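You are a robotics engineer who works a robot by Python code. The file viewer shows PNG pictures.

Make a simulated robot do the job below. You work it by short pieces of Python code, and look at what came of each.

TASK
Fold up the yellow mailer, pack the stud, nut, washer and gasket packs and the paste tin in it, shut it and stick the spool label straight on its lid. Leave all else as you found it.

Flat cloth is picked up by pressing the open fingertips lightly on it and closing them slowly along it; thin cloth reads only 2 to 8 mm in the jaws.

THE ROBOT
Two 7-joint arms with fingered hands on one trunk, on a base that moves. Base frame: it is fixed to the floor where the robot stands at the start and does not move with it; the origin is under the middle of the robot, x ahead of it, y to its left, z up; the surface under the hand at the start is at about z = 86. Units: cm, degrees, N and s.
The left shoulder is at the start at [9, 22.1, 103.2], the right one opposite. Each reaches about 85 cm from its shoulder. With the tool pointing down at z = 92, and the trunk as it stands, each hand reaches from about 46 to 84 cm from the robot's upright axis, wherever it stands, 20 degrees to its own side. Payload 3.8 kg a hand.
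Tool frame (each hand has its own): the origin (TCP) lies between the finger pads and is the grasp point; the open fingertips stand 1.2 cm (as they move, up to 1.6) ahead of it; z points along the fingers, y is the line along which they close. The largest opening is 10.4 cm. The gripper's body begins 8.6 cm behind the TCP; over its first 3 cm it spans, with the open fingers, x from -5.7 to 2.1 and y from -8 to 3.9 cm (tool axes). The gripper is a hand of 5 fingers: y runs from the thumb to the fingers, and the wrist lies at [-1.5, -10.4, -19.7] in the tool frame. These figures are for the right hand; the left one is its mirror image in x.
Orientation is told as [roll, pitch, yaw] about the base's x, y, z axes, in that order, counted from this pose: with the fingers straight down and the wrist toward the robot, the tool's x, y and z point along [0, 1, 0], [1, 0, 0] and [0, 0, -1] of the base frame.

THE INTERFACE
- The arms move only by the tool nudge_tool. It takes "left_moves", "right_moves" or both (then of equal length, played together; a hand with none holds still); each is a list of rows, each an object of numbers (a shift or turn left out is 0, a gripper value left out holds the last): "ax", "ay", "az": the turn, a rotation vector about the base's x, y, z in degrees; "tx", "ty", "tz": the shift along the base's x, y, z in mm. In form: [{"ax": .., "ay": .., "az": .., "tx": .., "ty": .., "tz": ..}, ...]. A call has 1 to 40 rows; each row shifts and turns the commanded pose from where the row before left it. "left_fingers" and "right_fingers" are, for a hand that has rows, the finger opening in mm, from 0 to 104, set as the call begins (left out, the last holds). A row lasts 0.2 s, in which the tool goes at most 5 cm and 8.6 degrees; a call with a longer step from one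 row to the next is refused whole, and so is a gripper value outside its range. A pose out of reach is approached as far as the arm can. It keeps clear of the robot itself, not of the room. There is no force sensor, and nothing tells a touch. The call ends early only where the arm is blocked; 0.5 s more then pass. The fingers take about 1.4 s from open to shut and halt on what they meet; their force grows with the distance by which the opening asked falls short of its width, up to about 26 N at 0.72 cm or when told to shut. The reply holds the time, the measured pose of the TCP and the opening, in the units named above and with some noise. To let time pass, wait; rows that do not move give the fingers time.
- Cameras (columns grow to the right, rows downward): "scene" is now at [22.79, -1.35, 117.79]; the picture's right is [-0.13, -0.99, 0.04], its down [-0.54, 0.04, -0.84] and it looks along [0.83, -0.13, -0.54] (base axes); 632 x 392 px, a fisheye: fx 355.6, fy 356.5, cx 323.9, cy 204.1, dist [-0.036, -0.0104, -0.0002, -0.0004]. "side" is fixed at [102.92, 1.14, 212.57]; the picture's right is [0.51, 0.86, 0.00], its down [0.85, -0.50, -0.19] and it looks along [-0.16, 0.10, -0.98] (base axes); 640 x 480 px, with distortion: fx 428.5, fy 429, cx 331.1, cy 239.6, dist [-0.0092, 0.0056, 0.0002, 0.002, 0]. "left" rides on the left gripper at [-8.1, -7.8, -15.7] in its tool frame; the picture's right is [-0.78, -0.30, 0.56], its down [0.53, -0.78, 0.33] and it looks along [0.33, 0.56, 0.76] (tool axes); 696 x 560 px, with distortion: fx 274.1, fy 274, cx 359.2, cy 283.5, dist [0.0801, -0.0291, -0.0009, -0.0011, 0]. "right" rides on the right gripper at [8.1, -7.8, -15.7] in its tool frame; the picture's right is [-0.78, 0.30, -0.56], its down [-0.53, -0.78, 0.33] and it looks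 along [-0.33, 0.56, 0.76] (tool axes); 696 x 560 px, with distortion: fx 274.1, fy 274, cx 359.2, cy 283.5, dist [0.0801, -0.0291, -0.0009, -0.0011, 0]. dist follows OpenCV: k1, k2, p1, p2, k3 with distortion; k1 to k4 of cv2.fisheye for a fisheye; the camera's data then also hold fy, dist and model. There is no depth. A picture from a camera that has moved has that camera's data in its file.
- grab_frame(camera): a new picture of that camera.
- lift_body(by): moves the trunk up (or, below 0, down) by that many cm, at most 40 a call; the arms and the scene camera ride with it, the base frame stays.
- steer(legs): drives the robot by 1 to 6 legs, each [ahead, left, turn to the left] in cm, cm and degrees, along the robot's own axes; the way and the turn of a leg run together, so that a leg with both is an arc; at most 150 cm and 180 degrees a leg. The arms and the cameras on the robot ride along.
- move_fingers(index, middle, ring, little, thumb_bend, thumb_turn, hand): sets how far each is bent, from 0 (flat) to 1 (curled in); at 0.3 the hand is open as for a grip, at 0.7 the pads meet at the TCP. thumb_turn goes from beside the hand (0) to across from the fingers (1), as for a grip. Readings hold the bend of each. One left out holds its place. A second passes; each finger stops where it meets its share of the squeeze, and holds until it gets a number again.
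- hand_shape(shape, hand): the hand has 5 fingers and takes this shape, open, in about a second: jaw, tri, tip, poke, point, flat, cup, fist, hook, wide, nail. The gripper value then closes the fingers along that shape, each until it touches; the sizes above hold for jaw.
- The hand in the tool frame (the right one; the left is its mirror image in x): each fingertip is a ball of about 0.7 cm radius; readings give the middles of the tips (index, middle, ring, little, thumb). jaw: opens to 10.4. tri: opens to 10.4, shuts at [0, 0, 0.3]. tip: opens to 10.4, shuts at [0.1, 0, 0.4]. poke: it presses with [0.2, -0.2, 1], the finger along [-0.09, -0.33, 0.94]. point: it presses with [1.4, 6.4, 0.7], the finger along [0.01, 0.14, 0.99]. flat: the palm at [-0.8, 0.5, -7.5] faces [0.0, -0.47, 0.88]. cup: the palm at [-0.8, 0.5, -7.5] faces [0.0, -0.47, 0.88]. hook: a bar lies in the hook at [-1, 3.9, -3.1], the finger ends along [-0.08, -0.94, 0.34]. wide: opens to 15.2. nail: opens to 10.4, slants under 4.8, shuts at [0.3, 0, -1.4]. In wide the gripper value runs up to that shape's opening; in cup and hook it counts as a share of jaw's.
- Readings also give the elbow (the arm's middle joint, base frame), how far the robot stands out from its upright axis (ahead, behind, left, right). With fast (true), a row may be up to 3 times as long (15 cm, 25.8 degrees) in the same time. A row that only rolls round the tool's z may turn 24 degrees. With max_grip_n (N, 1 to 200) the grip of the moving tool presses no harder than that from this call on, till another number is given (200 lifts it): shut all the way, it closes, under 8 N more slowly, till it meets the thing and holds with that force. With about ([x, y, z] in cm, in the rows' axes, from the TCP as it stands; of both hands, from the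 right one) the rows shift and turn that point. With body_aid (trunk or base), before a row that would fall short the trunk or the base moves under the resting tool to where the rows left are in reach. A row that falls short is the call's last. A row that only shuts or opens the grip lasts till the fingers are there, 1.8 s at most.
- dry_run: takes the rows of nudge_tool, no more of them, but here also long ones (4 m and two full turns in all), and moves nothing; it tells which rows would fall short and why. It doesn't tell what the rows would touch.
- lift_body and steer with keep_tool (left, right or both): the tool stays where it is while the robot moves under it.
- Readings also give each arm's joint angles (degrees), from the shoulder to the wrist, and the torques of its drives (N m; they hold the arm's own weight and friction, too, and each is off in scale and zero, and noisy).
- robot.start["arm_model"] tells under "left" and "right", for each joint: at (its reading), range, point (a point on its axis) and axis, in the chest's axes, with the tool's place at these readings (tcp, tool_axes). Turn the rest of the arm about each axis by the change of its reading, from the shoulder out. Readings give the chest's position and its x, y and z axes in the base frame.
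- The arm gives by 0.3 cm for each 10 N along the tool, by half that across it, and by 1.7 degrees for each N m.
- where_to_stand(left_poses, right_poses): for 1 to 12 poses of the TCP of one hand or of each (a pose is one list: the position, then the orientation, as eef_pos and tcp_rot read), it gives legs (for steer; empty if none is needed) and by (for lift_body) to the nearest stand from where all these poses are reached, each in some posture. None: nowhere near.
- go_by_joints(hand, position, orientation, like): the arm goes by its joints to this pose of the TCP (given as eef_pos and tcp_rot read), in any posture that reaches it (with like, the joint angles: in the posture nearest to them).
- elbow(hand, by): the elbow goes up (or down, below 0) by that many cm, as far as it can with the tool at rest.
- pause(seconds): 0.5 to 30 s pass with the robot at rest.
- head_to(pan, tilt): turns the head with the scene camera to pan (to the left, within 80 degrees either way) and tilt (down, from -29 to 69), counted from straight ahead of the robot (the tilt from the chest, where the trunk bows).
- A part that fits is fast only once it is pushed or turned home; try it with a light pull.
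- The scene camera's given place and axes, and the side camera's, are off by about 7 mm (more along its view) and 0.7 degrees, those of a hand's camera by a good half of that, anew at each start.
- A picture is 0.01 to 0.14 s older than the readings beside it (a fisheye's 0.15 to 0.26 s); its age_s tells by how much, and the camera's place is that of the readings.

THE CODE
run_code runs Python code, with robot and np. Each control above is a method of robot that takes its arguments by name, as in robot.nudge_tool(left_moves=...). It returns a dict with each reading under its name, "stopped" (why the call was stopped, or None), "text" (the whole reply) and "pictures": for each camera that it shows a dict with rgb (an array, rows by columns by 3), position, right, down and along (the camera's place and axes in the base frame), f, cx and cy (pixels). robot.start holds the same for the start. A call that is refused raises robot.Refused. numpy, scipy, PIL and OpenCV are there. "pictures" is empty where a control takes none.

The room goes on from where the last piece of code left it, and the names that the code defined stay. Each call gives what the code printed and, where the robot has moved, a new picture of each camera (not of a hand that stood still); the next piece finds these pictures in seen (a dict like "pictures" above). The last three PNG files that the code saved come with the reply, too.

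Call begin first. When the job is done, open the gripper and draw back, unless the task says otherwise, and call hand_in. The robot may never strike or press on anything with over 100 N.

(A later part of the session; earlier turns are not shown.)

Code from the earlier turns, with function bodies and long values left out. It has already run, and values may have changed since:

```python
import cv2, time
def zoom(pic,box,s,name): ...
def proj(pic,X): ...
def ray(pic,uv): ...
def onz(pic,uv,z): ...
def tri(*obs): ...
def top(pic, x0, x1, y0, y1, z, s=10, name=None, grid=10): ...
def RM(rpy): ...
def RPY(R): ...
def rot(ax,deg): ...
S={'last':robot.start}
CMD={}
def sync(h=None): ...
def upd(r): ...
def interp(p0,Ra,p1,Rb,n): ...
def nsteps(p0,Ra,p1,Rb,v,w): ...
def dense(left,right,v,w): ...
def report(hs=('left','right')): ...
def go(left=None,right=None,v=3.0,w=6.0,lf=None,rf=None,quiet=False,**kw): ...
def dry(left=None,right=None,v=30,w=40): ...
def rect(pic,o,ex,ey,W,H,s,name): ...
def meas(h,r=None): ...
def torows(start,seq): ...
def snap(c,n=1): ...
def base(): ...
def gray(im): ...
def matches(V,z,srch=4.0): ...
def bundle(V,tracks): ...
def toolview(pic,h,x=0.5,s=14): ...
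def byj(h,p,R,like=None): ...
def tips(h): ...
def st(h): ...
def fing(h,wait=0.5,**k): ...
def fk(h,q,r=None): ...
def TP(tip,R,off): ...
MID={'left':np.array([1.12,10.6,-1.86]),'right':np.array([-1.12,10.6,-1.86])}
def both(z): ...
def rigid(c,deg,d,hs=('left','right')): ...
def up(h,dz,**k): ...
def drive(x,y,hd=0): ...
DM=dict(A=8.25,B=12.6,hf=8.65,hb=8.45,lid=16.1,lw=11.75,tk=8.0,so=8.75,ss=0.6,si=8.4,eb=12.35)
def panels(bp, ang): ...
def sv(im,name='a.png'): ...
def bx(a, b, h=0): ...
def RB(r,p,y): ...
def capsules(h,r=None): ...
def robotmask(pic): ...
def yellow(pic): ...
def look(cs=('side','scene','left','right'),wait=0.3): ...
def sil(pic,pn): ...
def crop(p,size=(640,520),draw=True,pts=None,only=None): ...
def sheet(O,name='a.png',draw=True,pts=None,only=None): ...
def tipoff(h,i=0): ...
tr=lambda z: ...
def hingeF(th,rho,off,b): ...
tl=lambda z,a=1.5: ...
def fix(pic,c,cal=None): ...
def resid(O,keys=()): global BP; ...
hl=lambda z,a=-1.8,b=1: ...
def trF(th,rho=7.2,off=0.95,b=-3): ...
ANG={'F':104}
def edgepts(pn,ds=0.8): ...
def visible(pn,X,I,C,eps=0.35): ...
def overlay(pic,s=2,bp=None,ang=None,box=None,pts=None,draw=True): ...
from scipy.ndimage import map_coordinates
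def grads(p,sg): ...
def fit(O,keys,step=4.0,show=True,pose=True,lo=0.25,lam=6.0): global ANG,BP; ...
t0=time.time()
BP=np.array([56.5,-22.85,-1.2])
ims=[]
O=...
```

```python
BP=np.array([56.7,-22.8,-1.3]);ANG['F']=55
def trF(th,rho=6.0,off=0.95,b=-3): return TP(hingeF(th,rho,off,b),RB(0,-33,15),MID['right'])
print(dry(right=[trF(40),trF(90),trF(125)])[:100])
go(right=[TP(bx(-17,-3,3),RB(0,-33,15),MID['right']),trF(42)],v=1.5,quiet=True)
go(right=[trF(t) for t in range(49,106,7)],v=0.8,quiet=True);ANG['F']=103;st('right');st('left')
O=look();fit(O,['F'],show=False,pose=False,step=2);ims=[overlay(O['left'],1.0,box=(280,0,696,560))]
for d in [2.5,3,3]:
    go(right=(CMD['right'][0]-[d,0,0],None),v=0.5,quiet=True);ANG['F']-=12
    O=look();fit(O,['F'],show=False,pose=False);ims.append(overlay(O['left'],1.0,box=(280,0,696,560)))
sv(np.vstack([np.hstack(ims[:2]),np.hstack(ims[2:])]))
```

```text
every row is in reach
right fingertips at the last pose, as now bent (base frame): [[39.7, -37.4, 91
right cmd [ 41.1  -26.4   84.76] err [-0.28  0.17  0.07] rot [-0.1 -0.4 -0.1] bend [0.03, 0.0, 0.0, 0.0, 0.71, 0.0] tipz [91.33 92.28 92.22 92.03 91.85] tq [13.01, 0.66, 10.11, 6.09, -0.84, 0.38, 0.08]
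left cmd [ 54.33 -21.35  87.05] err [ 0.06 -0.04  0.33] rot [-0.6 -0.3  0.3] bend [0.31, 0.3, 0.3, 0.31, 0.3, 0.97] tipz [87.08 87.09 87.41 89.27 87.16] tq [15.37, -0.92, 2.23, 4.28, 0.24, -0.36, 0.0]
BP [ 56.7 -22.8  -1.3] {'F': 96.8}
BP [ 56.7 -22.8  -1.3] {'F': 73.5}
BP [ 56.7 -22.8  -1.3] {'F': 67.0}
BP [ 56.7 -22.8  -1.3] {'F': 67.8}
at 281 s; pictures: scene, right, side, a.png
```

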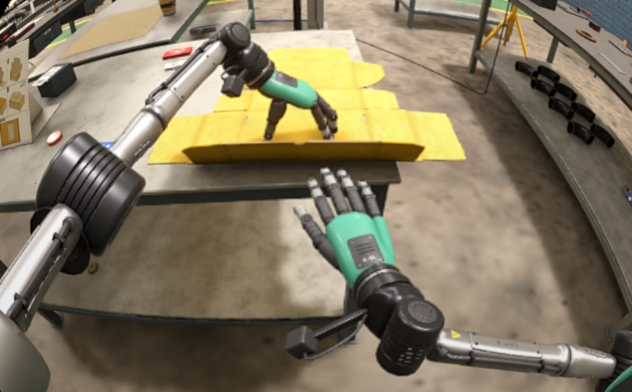

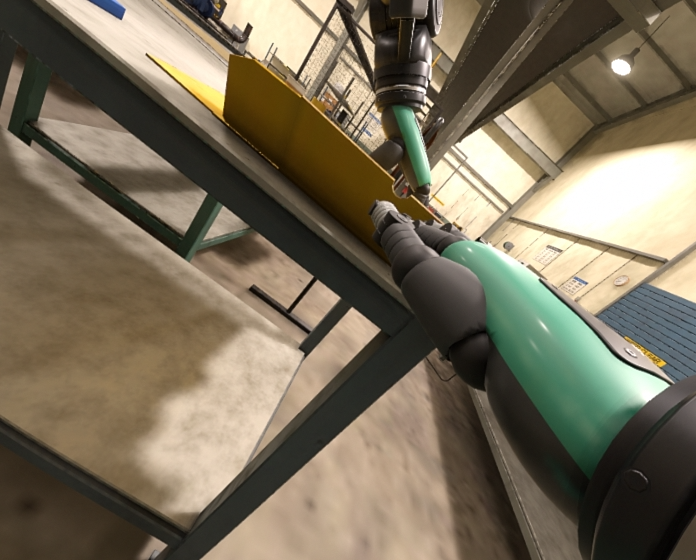

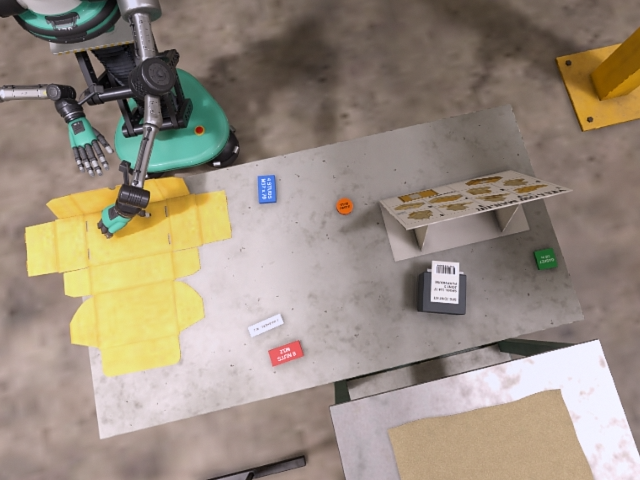

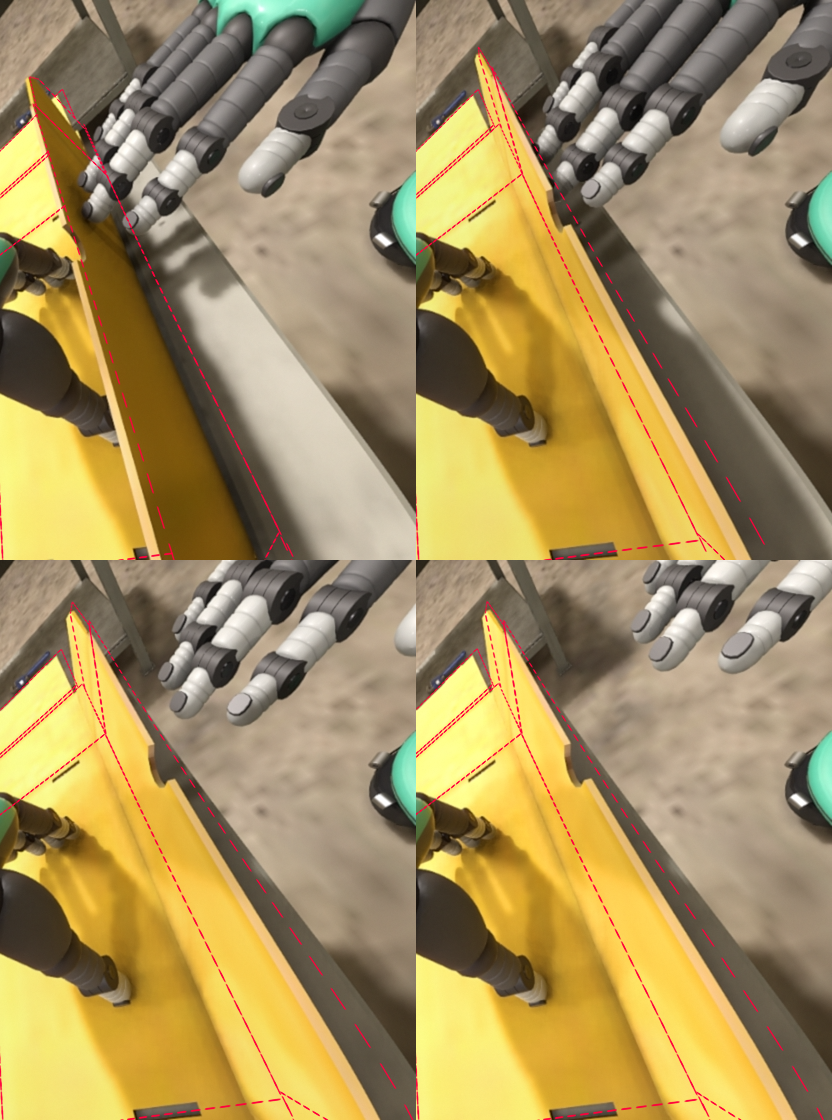

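```python
go(left=(CMD['left'][0]+[0,0,1.6],None),v=0.6,quiet=True)
BP=np.array([57.4,-22.7,-1.3]);O=look();fit(O,['F'],show=False,step=2)
RL=RB(0,0,-86)
go(left=hl(2.6,0.2,1),v=1,quiet=True);go(left=hl(0.3,0.2,1),v=0.5,quiet=True);st('left')
def trF(th,rho=6.8,off=0.95,b=-2): return TP(hingeF(th,rho,off,b),RB(0,-33,12),MID['right'])
go(right=[trF(55)]+[trF(t) for t in range(62,126,7)],v=0.8,quiet=True);ANG['F']=122;st('right');st('left')
O=look();fit(O,['F'],show=False,step=2);sheet(O,'a.png')
go(right=[trF(115),trF(105),trF(95),TP(bx(-15,-2,6.5),RB(0,-33,12),MID['right'])],v=0.6,quiet=True);ANG['F']=90
O=look();fit(O,['F'],show=False,step=2);sheet(O,'b.png')
```

```text
BP [ 57.62 -22.78  -1.83] {'F': 62.2}
left cmd [ 57.86 -21.78  86.35] err [-2.81  0.33  1.04] rot [-1.  -0.3  0.3] bend [0.31, 0.3, 0.3, 0.31, 0.3, 0.97] tipz [87.13 87.27 87.46 89.32 87.13] tq [13.62, -1.15, 1.18, 3.73, -0.07, 0.08, -0.1]
right cmd [ 44.49 -24.9   84.83] err [-0.33  0.03  0.41] rot [ 0.2 -1.9 -0.3] bend [0.01, 0.0, 0.0, 0.0, 0.71, 0.0] tipz [92.28 93.21 92.8  92.54 92.32] tq [13.47, 0.11, 10.38, 3.45, -0.52, 0.19, 0.15]
left cmd [ 57.86 -21.78  86.35] err [-2.98  0.28  1.14] rot [-0.6  0.3  0.1] bend [0.31, 0.3, 0.3, 0.31, 0.35, 0.98] tipz [87.19 87.12 87.49 89.34 87.11] tq [12.81, -1.87, 0.15, 2.3, -0.3, -1.48, 0.04]
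BP [ 58.56 -22.55   1.77] {'F': 104.0}
BP [ 58.41 -22.55   1.77] {'F': 79.5}
at 299 s; pictures: scene, right, left, side, a.png, b.png
```

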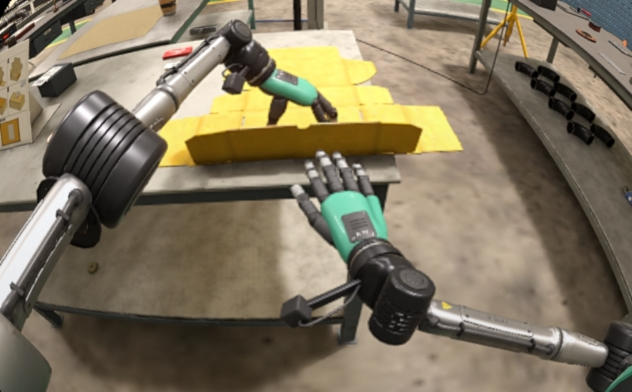

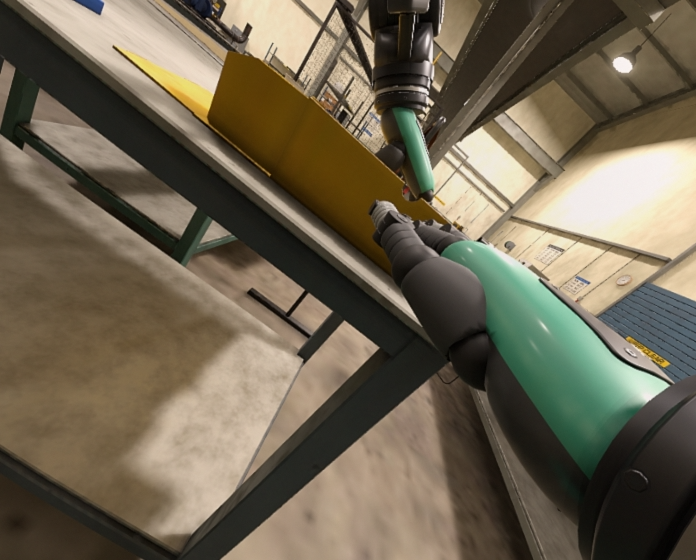

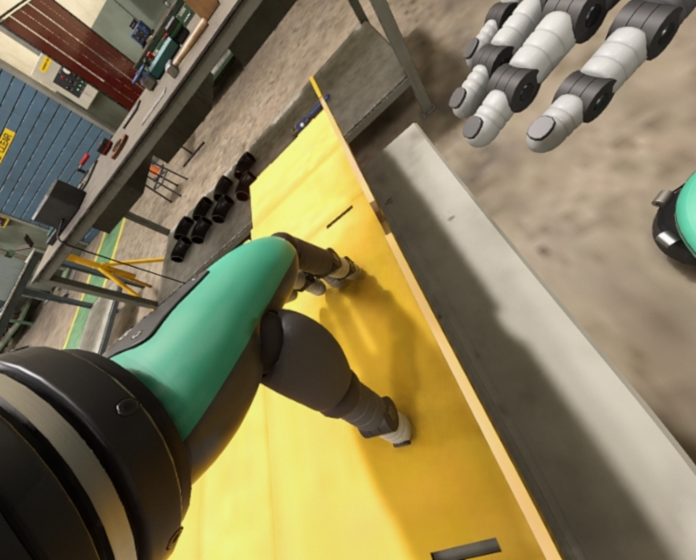

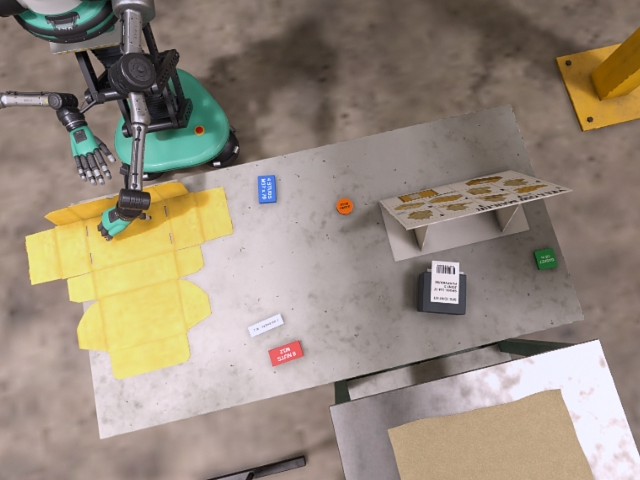

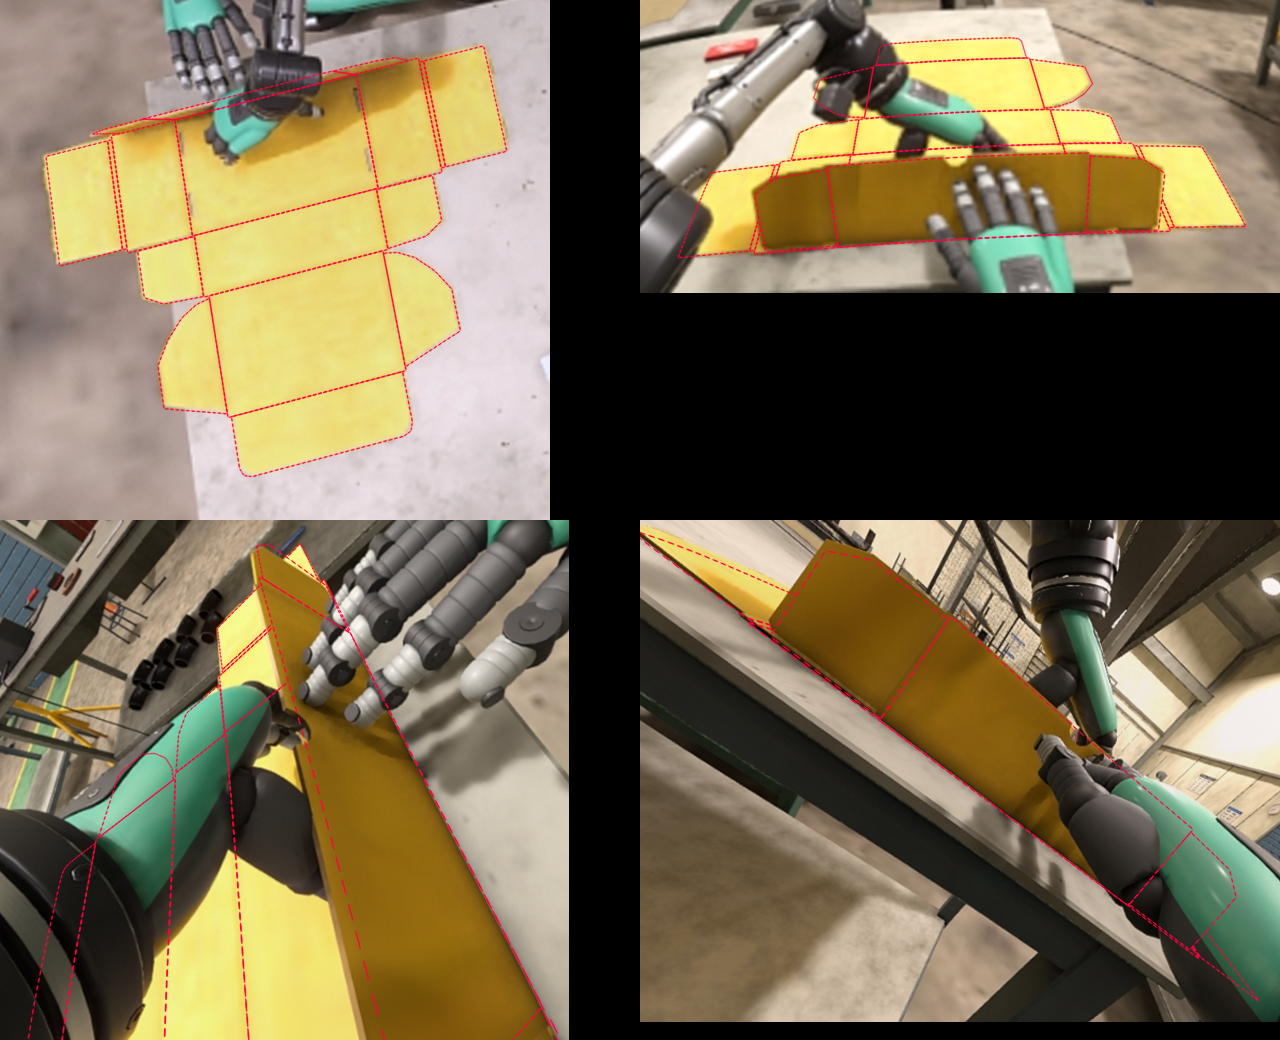

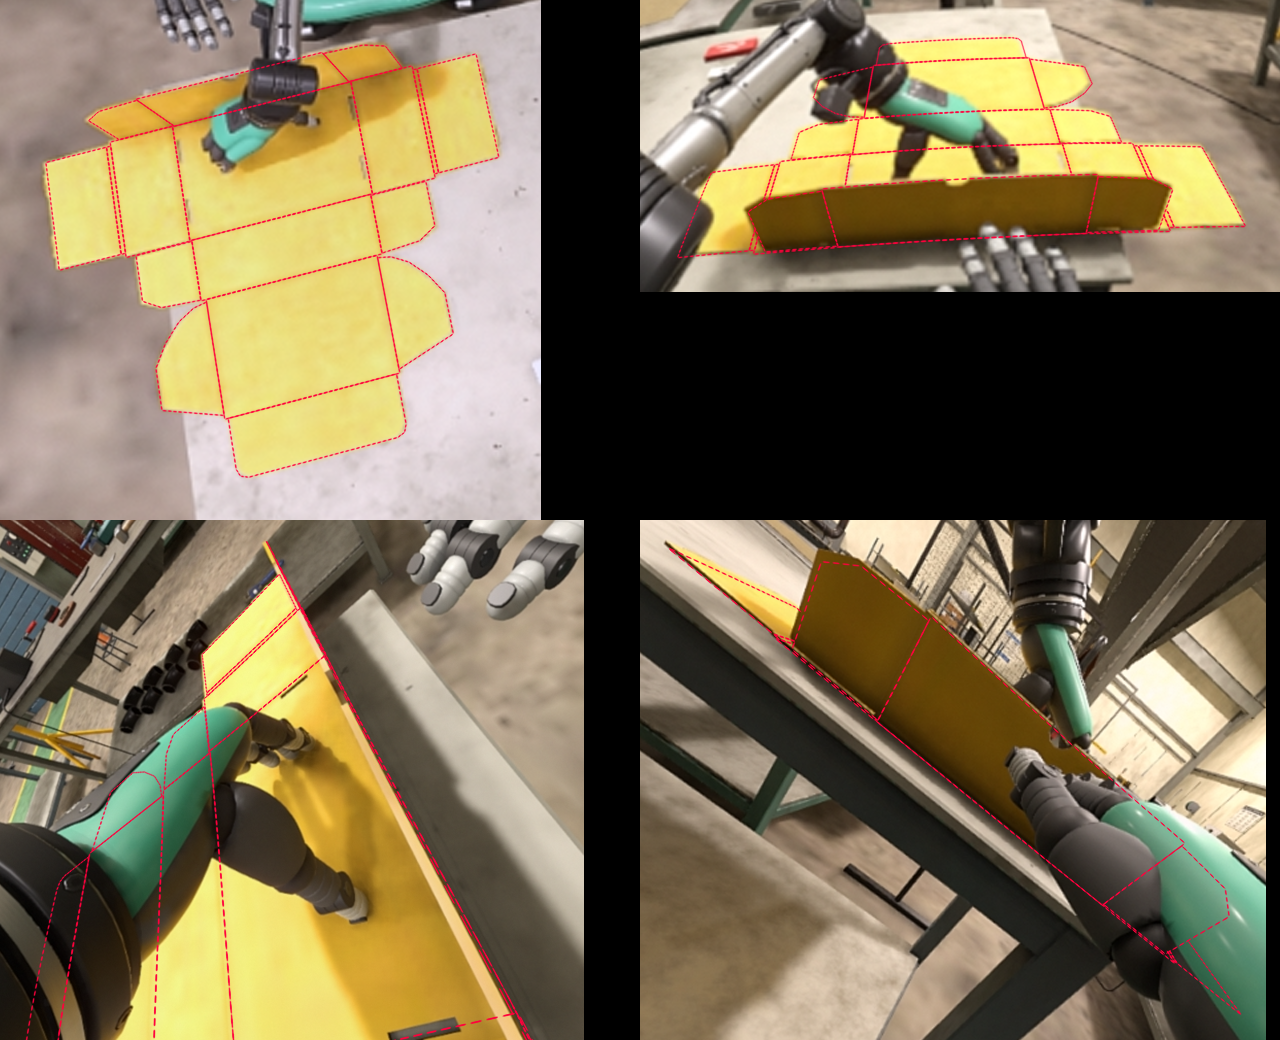

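```python
def go(left=None,right=None,v=3.0,w=6.0,lf=None,rf=None,quiet=True,**kw):
    seq=dense(left,right,v,w);n=len(next(iter(seq.values())));ok=True
    for i in range(0,n,40):
        a={}
        for h in seq: a[h+'_moves']=torows(CMD[h],seq[h][i:i+40])
        if i==0:
            if lf is not None:a['left_fingers']=lf
            if rf is not None:a['right_fingers']=rf
        r=upd(robot.nudge_tool(**a,**kw))
        for h in seq: CMD[h]=seq[h][i:i+40][-1]
        odd=[l for l in r['text'].split('\n') if not any(l.startswith(x) for x in ('t:','left_','right_','trunk travel','robot x','stands out','chest ','head pan','left joints allow','right joints allow'))]
        if odd: print('MSG:',odd)
        if r.get('stopped') or any('short' in l for l in odd):
            for h in seq: sync(h)
            report(list(seq));raise RuntimeError('move ended early')
    for h in seq:
        e=np.linalg.norm(meas(h)[0]-CMD[h][0])
        if e>0.6 or not quiet: report([h])
    return r
up('left',1.1,v=0.5);sync('left')
up('left',11);sync('left')
go(left=([50,-5,102],RB(0,0,-50)),right=([34,-36,100],RB(0,-15,20)))
drive(-2,-22.5,0)
O=look();resid(O,['F']);sheet(O)
```

```text
left pos [ 55.05 -21.27  88.03] rpy [ -0.    0.2 -87.8] err [-2.8   0.51  0.58] ang 0.2 open 10.26 q [85.2, 0.2, -46.9, 18.7, 80.8, -79.2, -75.3]
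base [ -1.63 -23.    -0.2 ] [68.1, 35.9, 47.8, 54.5]
BP [ 58.9  -22.14   1.92] {'F': 75.5}
BP [ 58.6  -22.74   2.07] {'F': 75.5}
at 306 s; pictures: scene, right, left, side, a.png
```

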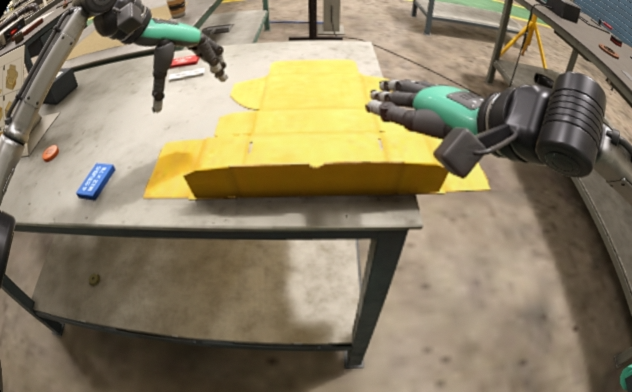

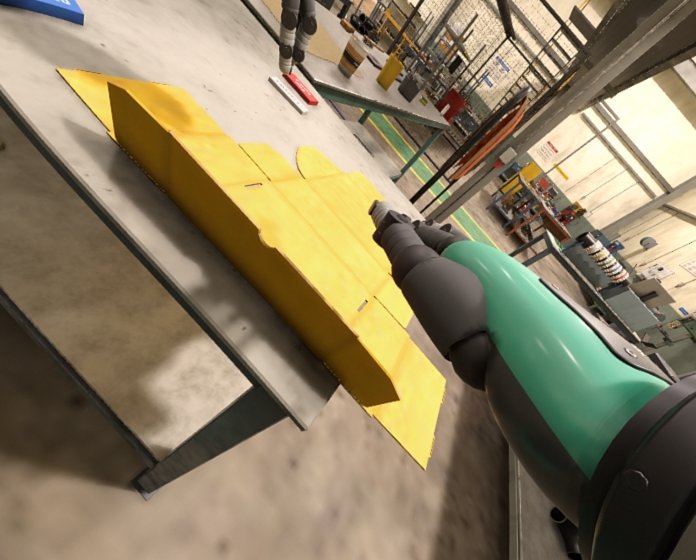

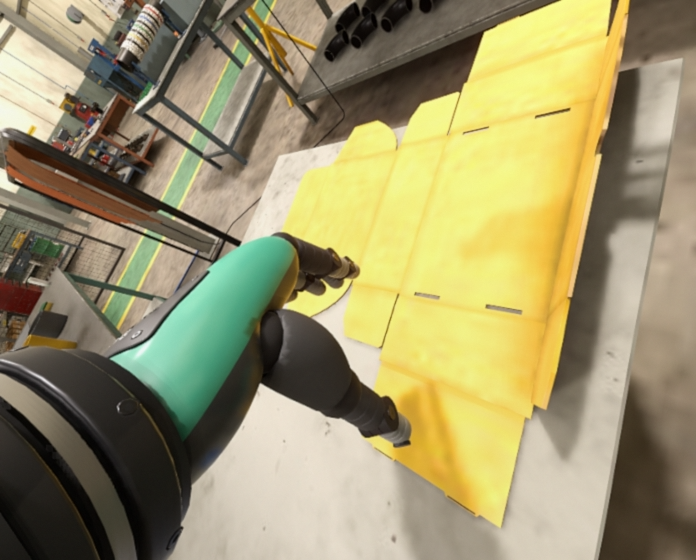

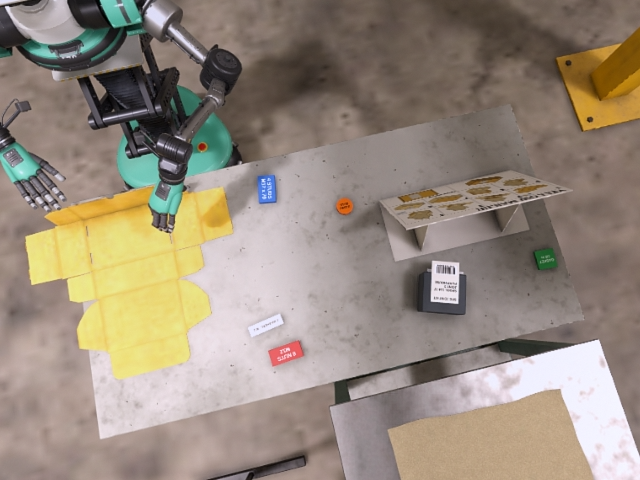

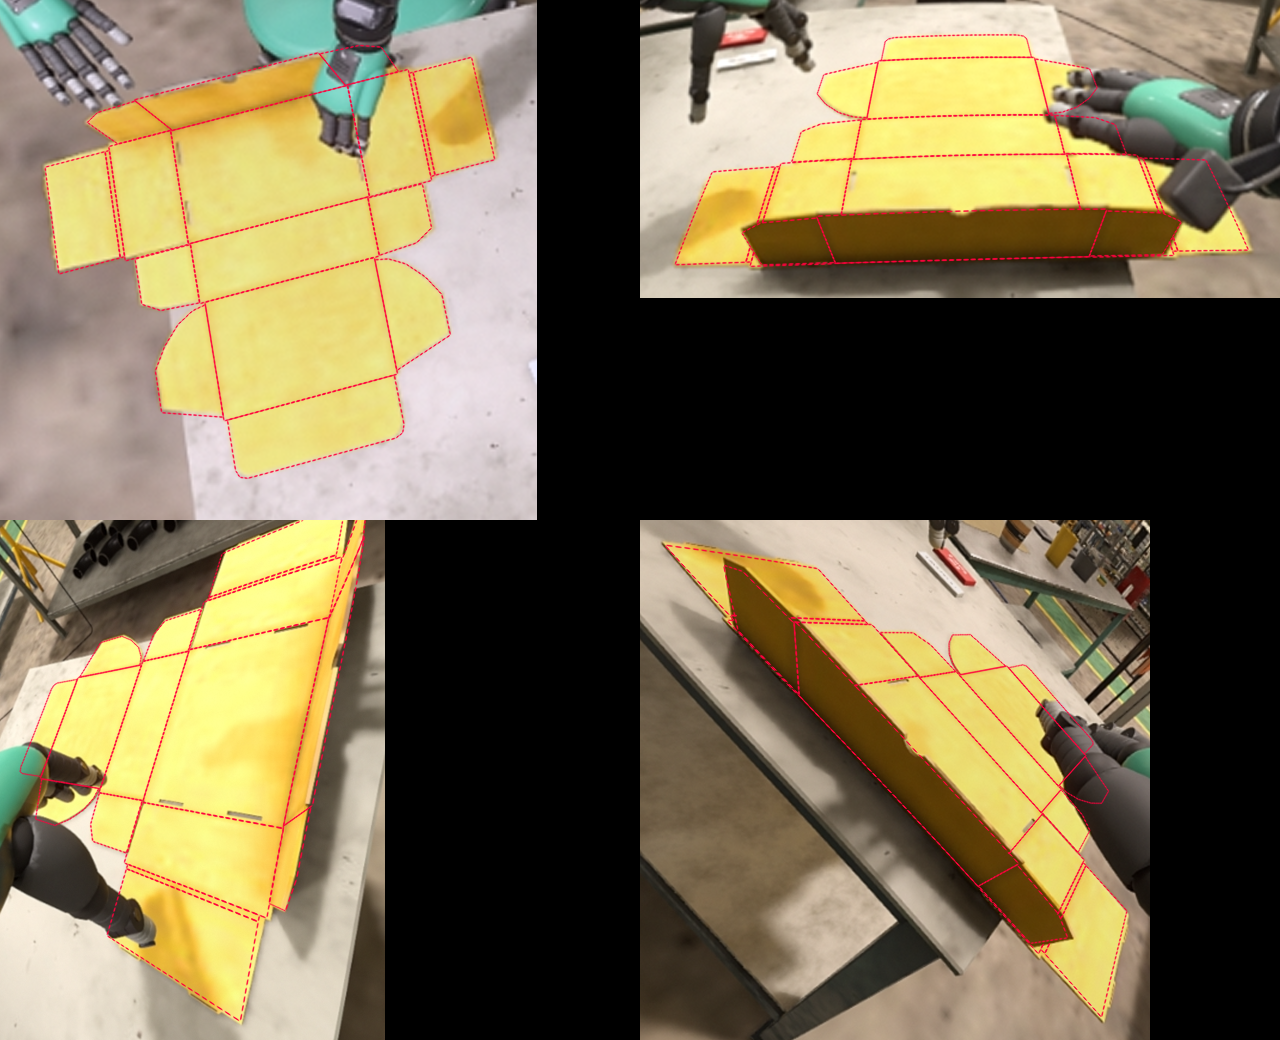

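```python
RL=RB(0,0,-87)
def trF(th,rho=6.8,off=0.95,b=0): return TP(hingeF(th,rho,off,b),RB(0,-33,14),MID['right'])
def dchk(**k):
    t=dry(**k).split('\n')[0]
    if 'every row' not in t: raise RuntimeError(t)
dchk(left=[hl(12,0.6,1),hl(0.3,0.6,1)],right=[TP(bx(-14,-2,9),RB(0,-33,14),MID['right']),trF(62),trF(125)])
go(left=hl(12,0.6,1),right=TP(bx(-14,-2,9),RB(0,-33,14),MID['right']))
go(left=hl(2.6,0.6,1),right=trF(62),v=2);go(left=hl(0.3,0.6,1),v=0.5);st('left')
go(right=[trF(t) for t in range(69,119,7)]+[trF(122)],v=0.8);ANG['F']=118;st('right');st('left')
O=look();fit(O,['F'],show=False,step=2);sheet(O,'a.png')
go(right=[trF(115),trF(105),trF(95),TP(bx(-14,0,6.5),RB(0,-33,14),MID['right'])],v=0.6);ANG['F']=88
O=look();fit(O,['F'],show=False,step=2);sheet(O,'b.png')
```

```text
Traceback (most recent call last):
  File "code39", line 7, in <module>
    dchk(left=[hl(12,0.6,1),hl(0.3,0.6,1)],right=[TP(bx(-14,-2,9),RB(0,-33,14),MID['right']),trF(62),trF(125)])
    ~~~~^^^^^^^^^^^^^^^^^^^^^^^^^^^^^^^^^^^^^^^^^^^^^^^^^^^^^^^^^^^^^^^^^^^^^^^^^^^^^^^^^^^^^^^^^^^^^^^^^^^^^^^
  File "code39", line 6, in dchk
    if 'every row' not in t: raise RuntimeError(t)
                             ^^^^^^^^^^^^^^^^^^^^^
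RuntimeError: right hand would fall short: row 1, 2 (row 1: joint 4 at its end (1 is at the shoulder); short by 13.1 cm and 16.0 degrees; another posture of the arm reaches the last pose; with body_aid the robot looks for a place from which the rows are in reach)
at 306 s; pictures: scene, side
```

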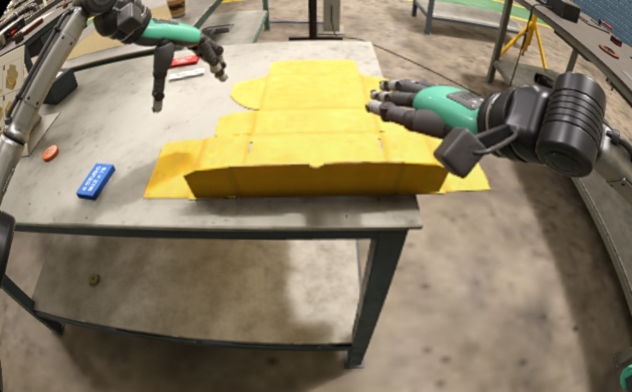

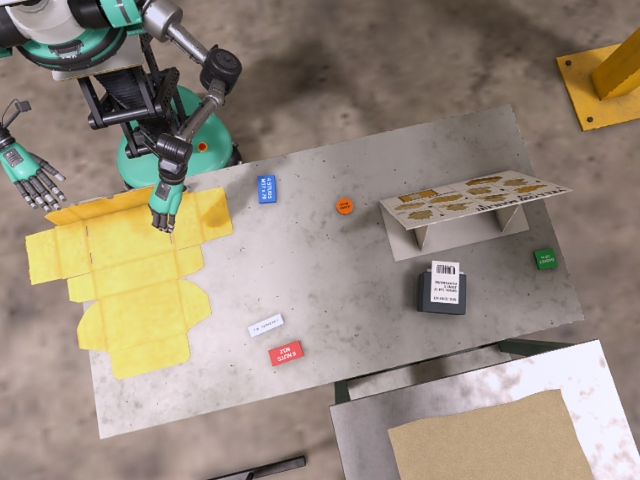

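```python
for pit,yaw in [(-25,30),(-20,30),(-20,35),(-12,30),(-20,45)]:
    RR=RB(0,pit,yaw)
    def trF(th,rho=6.6,off=1.1,b=-1): return TP(hingeF(th,rho,off,b),RR,MID['right'])
    pre=TP(bx(-13.5,-3,11),RR,MID['right'])
    t=dry(right=[pre,trF(62),trF(125)]).split('\n')[0];print(pit,yaw,t[:100])
    if 'every' in t:break
dchk(left=[hl(12,0.6,1),hl(0.3,0.6,1)],right=[pre,trF(62),trF(125)])
go(left=hl(12,0.6,1),right=pre)
go(left=hl(2.6,0.6,1),right=trF(62),v=2);go(left=hl(0.3,0.6,1),v=0.5);st('left')
go(right=[trF(t) for t in range(69,119,7)]+[trF(122)],v=0.8);ANG['F']=118;st('right');st('left')
O=look();fit(O,['F'],show=False,step=2);sheet(O,'a.png')
go(right=[trF(115),trF(105),trF(95),TP(bx(-13,-1,6.5),RR,MID['right'])],v=0.6);ANG['F']=88
O=look();fit(O,['F'],show=False,step=2);sheet(O,'b.png')
```

```text
-25 30 right hand would fall short: row 1, 2 (row 1: joint 4 at its end (1 is at the shoulder); short by 8.
-20 30 right hand would fall short: row 1, 2 (row 1: joint 4 at its end (1 is at the shoulder); short by 7.
-20 35 right hand would fall short: row 1, 2 (row 1: joint 4 at its end (1 is at the shoulder); short by 6.
-12 30 right hand would fall short: row 1, 2 (row 1: joint 4 at its end (1 is at the shoulder); short by 6.
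-20 45 every row is in reach
left pos [ 59.37 -21.16  87.26] rpy [  0.4  -1.4 -85.3] err [-0.1  -0.04  0.91] ang 1.5 open 9.58 q [71.5, 12.0, -48.2, 53.5, 79.7, -78.0, -58.3]
left cmd [ 59.47 -21.12  86.35] err [-0.1  -0.04  0.91] rot [-1.4 -0.5 -0.2] bend [0.31, 0.31, 0.3, 0.31, 0.34, 0.97] tipz [87.03 87.18 87.38 89.24 87.1 ] tq [9.18, -1.08, 0.69, 2.08, -0.56, -0.23, -0.07]
right cmd [ 46.07 -29.37  86.86] err [-0.35  0.09  0.25] rot [ 0.1 -0.6  0.2] bend [0.01, 0.0, 0.0, 0.0, 0.71, 0.0] tipz [92.35 92.65 93.   93.19 93.48] tq [10.47, 5.1, 10.09, 3.17, -0.21, 0.79, 0.26]
left cmd [ 59.47 -21.12  86.35] err [-0.02  0.11  0.99] rot [-1.4 -0.6 -0.2] bend [0.31, 0.3, 0.3, 0.31, 0.34, 0.97] tipz [87.11 87.11 87.46 89.32 87.05] tq [9.44, -2.36, 0.46, 1.77, -0.55, -0.15, -0.07]
BP [ 58.56 -22.14   1.85] {'F': 122.0}
BP [ 58.79 -22.48   2.15] {'F': 90.5}
at 324 s; pictures: scene, right, left, side, a.png, b.png
```

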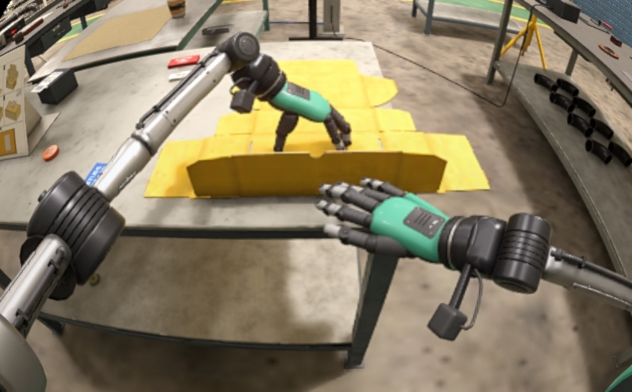

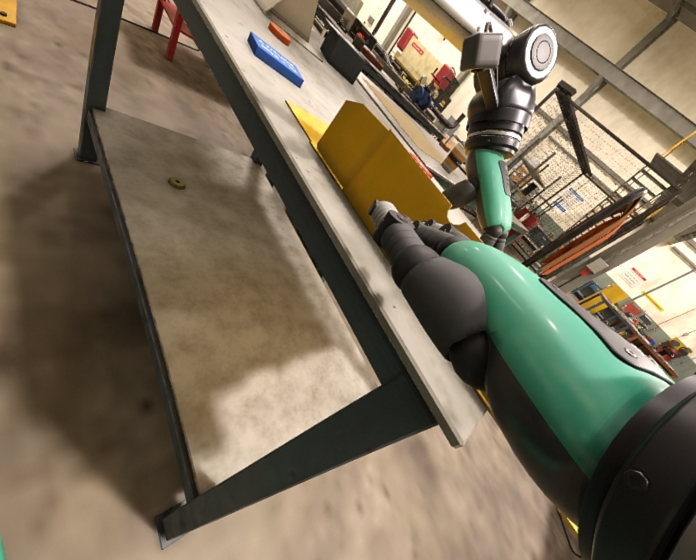

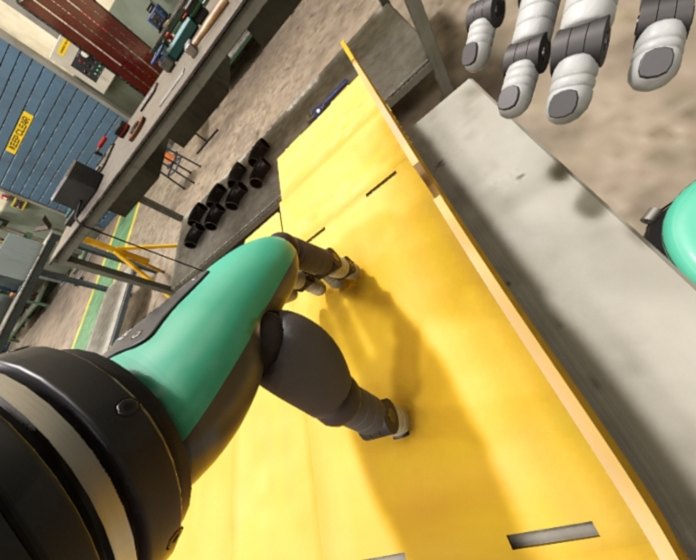

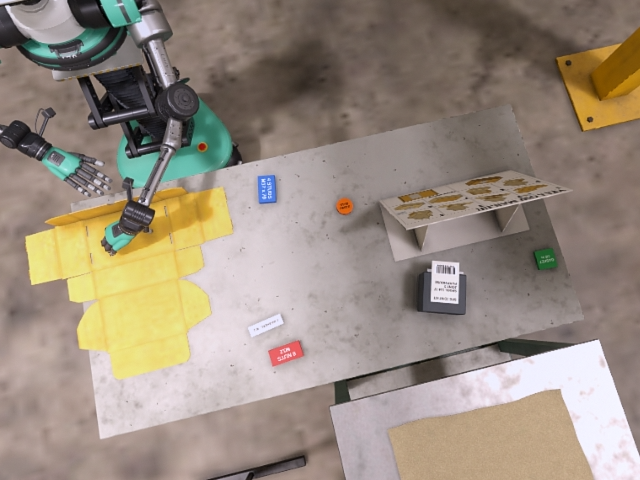

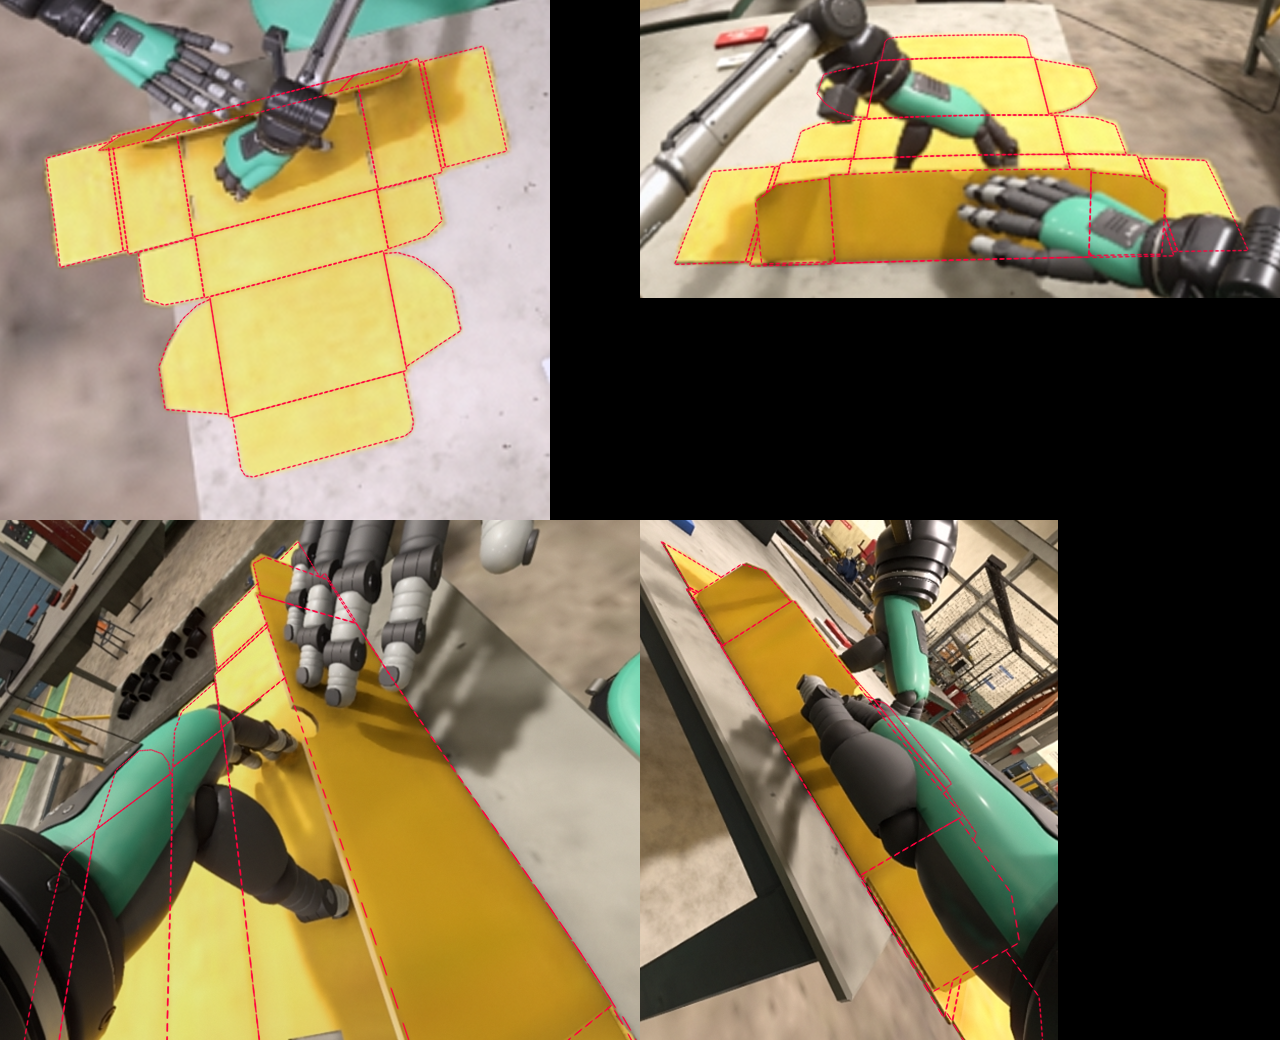

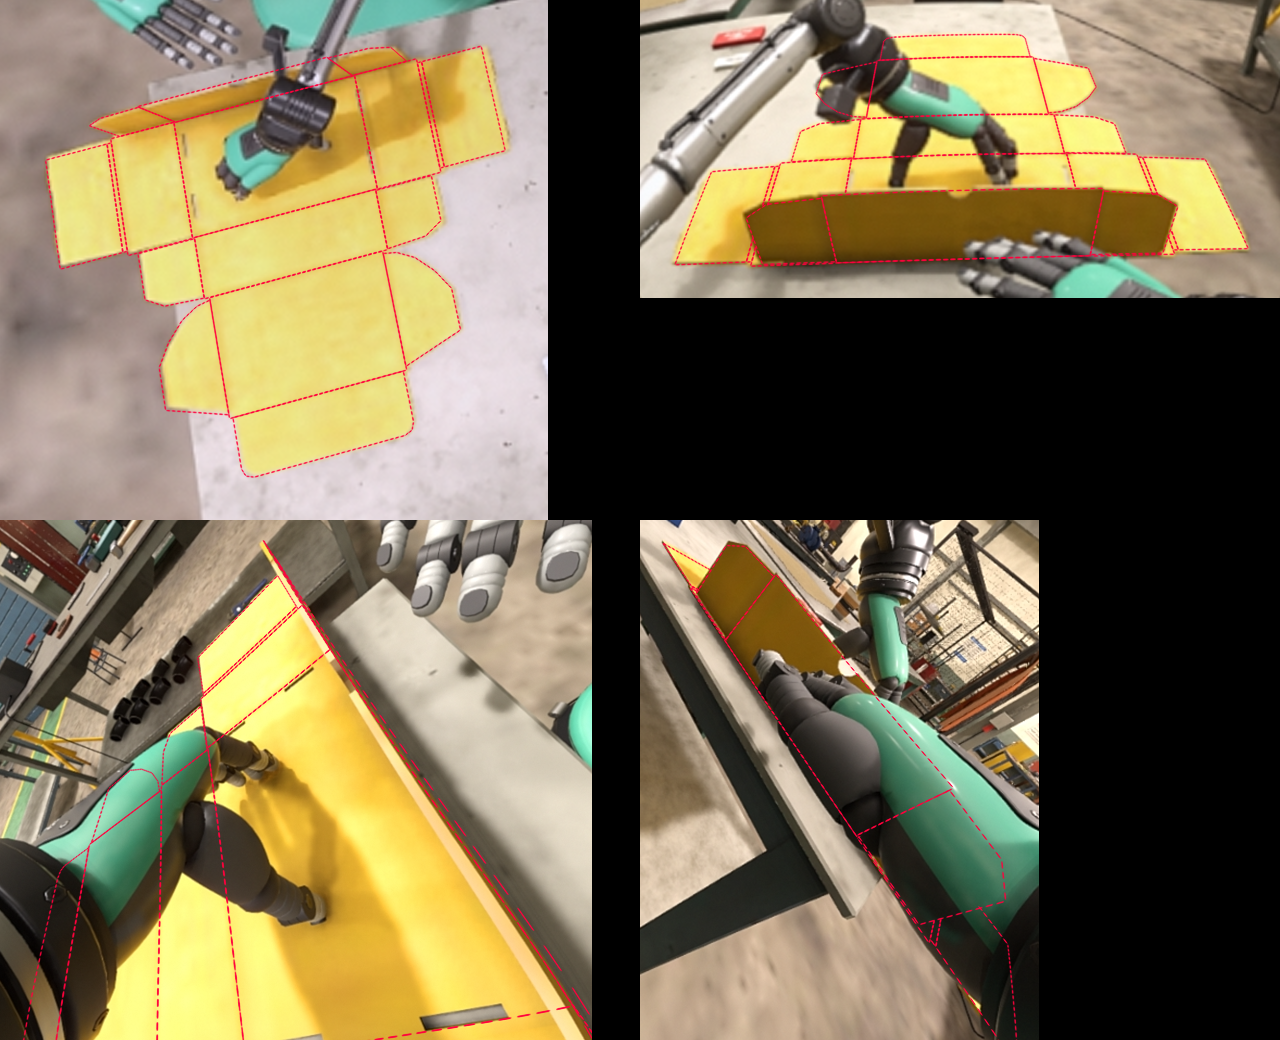

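```python
def handsph(h,tp=None,bend=None):
    m=1 if h=='right' else -1
    tp=np.array(S['last'][h+'_fingertips'] if tp is None else tp,float)*[m,1,1];bend=bend or S['last'][h+'_bend']
    out=[]
    def cap(a,b,r0,r1,n,tag):
        for t in np.linspace(0,1,n): out.append((*(np.array(a)*(1-t)+np.array(b)*t),r0*(1-t)+r1*t,tag))
    kn=[(1.0,3.0,-7.6),(-1.1,3.2,-7.6),(-3.0,2.8,-7.8),(-4.6,2.2,-8.2)]
    for i in range(4):
        if bend[i]>0.8:
            mid=(tp[i][0]*.5+kn[i][0]*.5,2.7-0.2*i,[-3.3,-3.1,-3.5,-4.6][i]);m2=(tp[i][0],0.5,tp[i][2]+1.7)
            cap(kn[i],mid,1.0,0.95,4,i);cap(mid,m2,.9,.8,3,i);cap(m2,tp[i],.8,.7,2,i)
        else: cap(kn[i],tp[i],1.05,0.75,9,i)
    root=np.array([0.6,-2.6,-9.4]);t=tp[4];L=np.linalg.norm(t-root)
    if bend[4]>0.85 and L<7: cap(root,(0.3,-4,-5),1.6,1.4,4,4);cap((0.3,-4,-5),(0.4,-1.8,-2.2),1.1,.9,4,4);cap((0.4,-1.8,-2.2),t,.9,.75,3,4)
    elif bend[4]>0.85: cap(root,(1,-1.5,-5),1.6,1.4,4,4);cap((1,-1.5,-5),(1.6,0.8,-2.2),1.1,.9,4,4);cap((1.6,.8,-2.2),t,.9,.75,3,4)
    else: cap(root,root+(t-root)*.4,1.6,1.5,4,4);cap(root+(t-root)*.5,t,1.05,.75,6,4)
    for x0,x1 in[(0.2,0.8),(-1.5,-1.3),(-3.2,-3.8)]: cap((x0,-4,-11.8),(x1,2.2,-8.2),1.5,1.35,6,5)
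    cap((-1.5,-5.4,-13.6),(-1.5,-10.4,-19.7),2.9,3.3,5,6)
    cap((0,-6.8,-16),(8.1,-8.3,-16.6),1.0,1.0,6,7);out.append((8.4,-8.4,-16.5,2.1,7))
    o=np.array(out);o[:,0]*=m;return o
TAGS=['idx','mid','ring','lit','thumb','palm','wrist','cam']
def pdist(X,Pp,fr):
    o,h,d,n=fr;H=X-o;u=H@h;v=H@d;w=H@n;pu=(Pp-o)@h;pv=(Pp-o)@d
    du=np.roll(pu,-1)-pu;dv=np.roll(pv,-1)-pv
    cr=du[None]*(v[:,None]-pv[None])-dv[None]*(u[:,None]-pu[None]);ins=(cr>=0).all(1)|(cr<=0).all(1)
    t=np.clip(((u[:,None]-pu)*du+(v[:,None]-pv)*dv)/(du*du+dv*dv+1e-9),0,1)
    e=np.hypot(u[:,None]-pu-t*du,v[:,None]-pv-t*dv).min(1)
    return np.where(ins,abs(w),np.hypot(e,w))
def clear(sp,pose,ang=None,bp=None,thr=0.6,skip=(),table=True):
    p,R=pose;X=p+sp[:,:3]@R.T;out={}
    for k,(Pp,fr) in panels(BP if bp is None else bp,ANG if ang is None else ang).items():
        if k in skip: continue
        d=pdist(X,Pp,fr)-sp[:,3]-0.08
        for t in range(8):
            m=d[sp[:,4]==t].min()
            if m<thr: out[k+':'+TAGS[t]]=round(float(m),1)
    if table:
        q=np.maximum(np.maximum(np.array([44.3,-38.2,78])-X,X-np.array([114,103.5,85.95])),0);d=np.linalg.norm(q,axis=1)-sp[:,3]
        for t in range(8):
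            m=d[sp[:,4]==t].min()
            if m<thr: out['table:'+TAGS[t]]=round(float(m),1)
    return out
def hhdist(spl,pl,spr,pr):
    A=pl[0]+spl[:,:3]@pl[1].T;B=pr[0]+spr[:,:3]@pr[1].T
    return round(float((np.linalg.norm(A[:,None]-B[None],axis=2)-spl[:,3,None]-spr[None,:,3]).min()),1)
SP={('left','jaw'):handsph('left'),('right','flat'):handsph('right')}
def mirror(sp): o=sp.copy();o[:,0]*=-1;return o
SP['right','jaw']=mirror(SP['left','jaw']);SP['left','flat']=mirror(SP['right','flat'])
up('left',1.5,v=0.5);up('left',11)
go(right=TP(bx(-14,-20,14),RB(0,-15,45),MID['right']))
RL=RB(0,-8,0)
g=lambda z:(bx(-8.3,3.5,z),RL)
dchk(left=[g(14),g(5.8)])
go(left=g(14),lf=50);go(left=g(5.8),v=2)
def grip(h,mm,n=None,rows=1):
    kw={} if n is None else {'max_grip_n':n}
    r=upd(robot.nudge_tool(**{h+'_moves':[{'tx':0}]*rows,h+'_fingers':mm},**kw));print(h,'open',r[h+'_opening'],r[h+'_bend'],r[h+'_fingertips']);return r
grip('left',0,12,3)
O=look();fit(O,['F'],step=2)
```

```text
left open 0.0 [0.7, 0.71, 0.71, 0.72, 0.69, 1.0] [[-0.58, 0.45, 0.54], [1.29, 0.4, 0.4], [2.83, 0.15, 0.09], [4.2, 0.32, -1.25], [0.0, -0.9, 0.31]]
BP [ 59.24 -21.5    6.2 ] {'F': 84.2}
at 339 s; pictures: scene, right, left, side, a.png
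```

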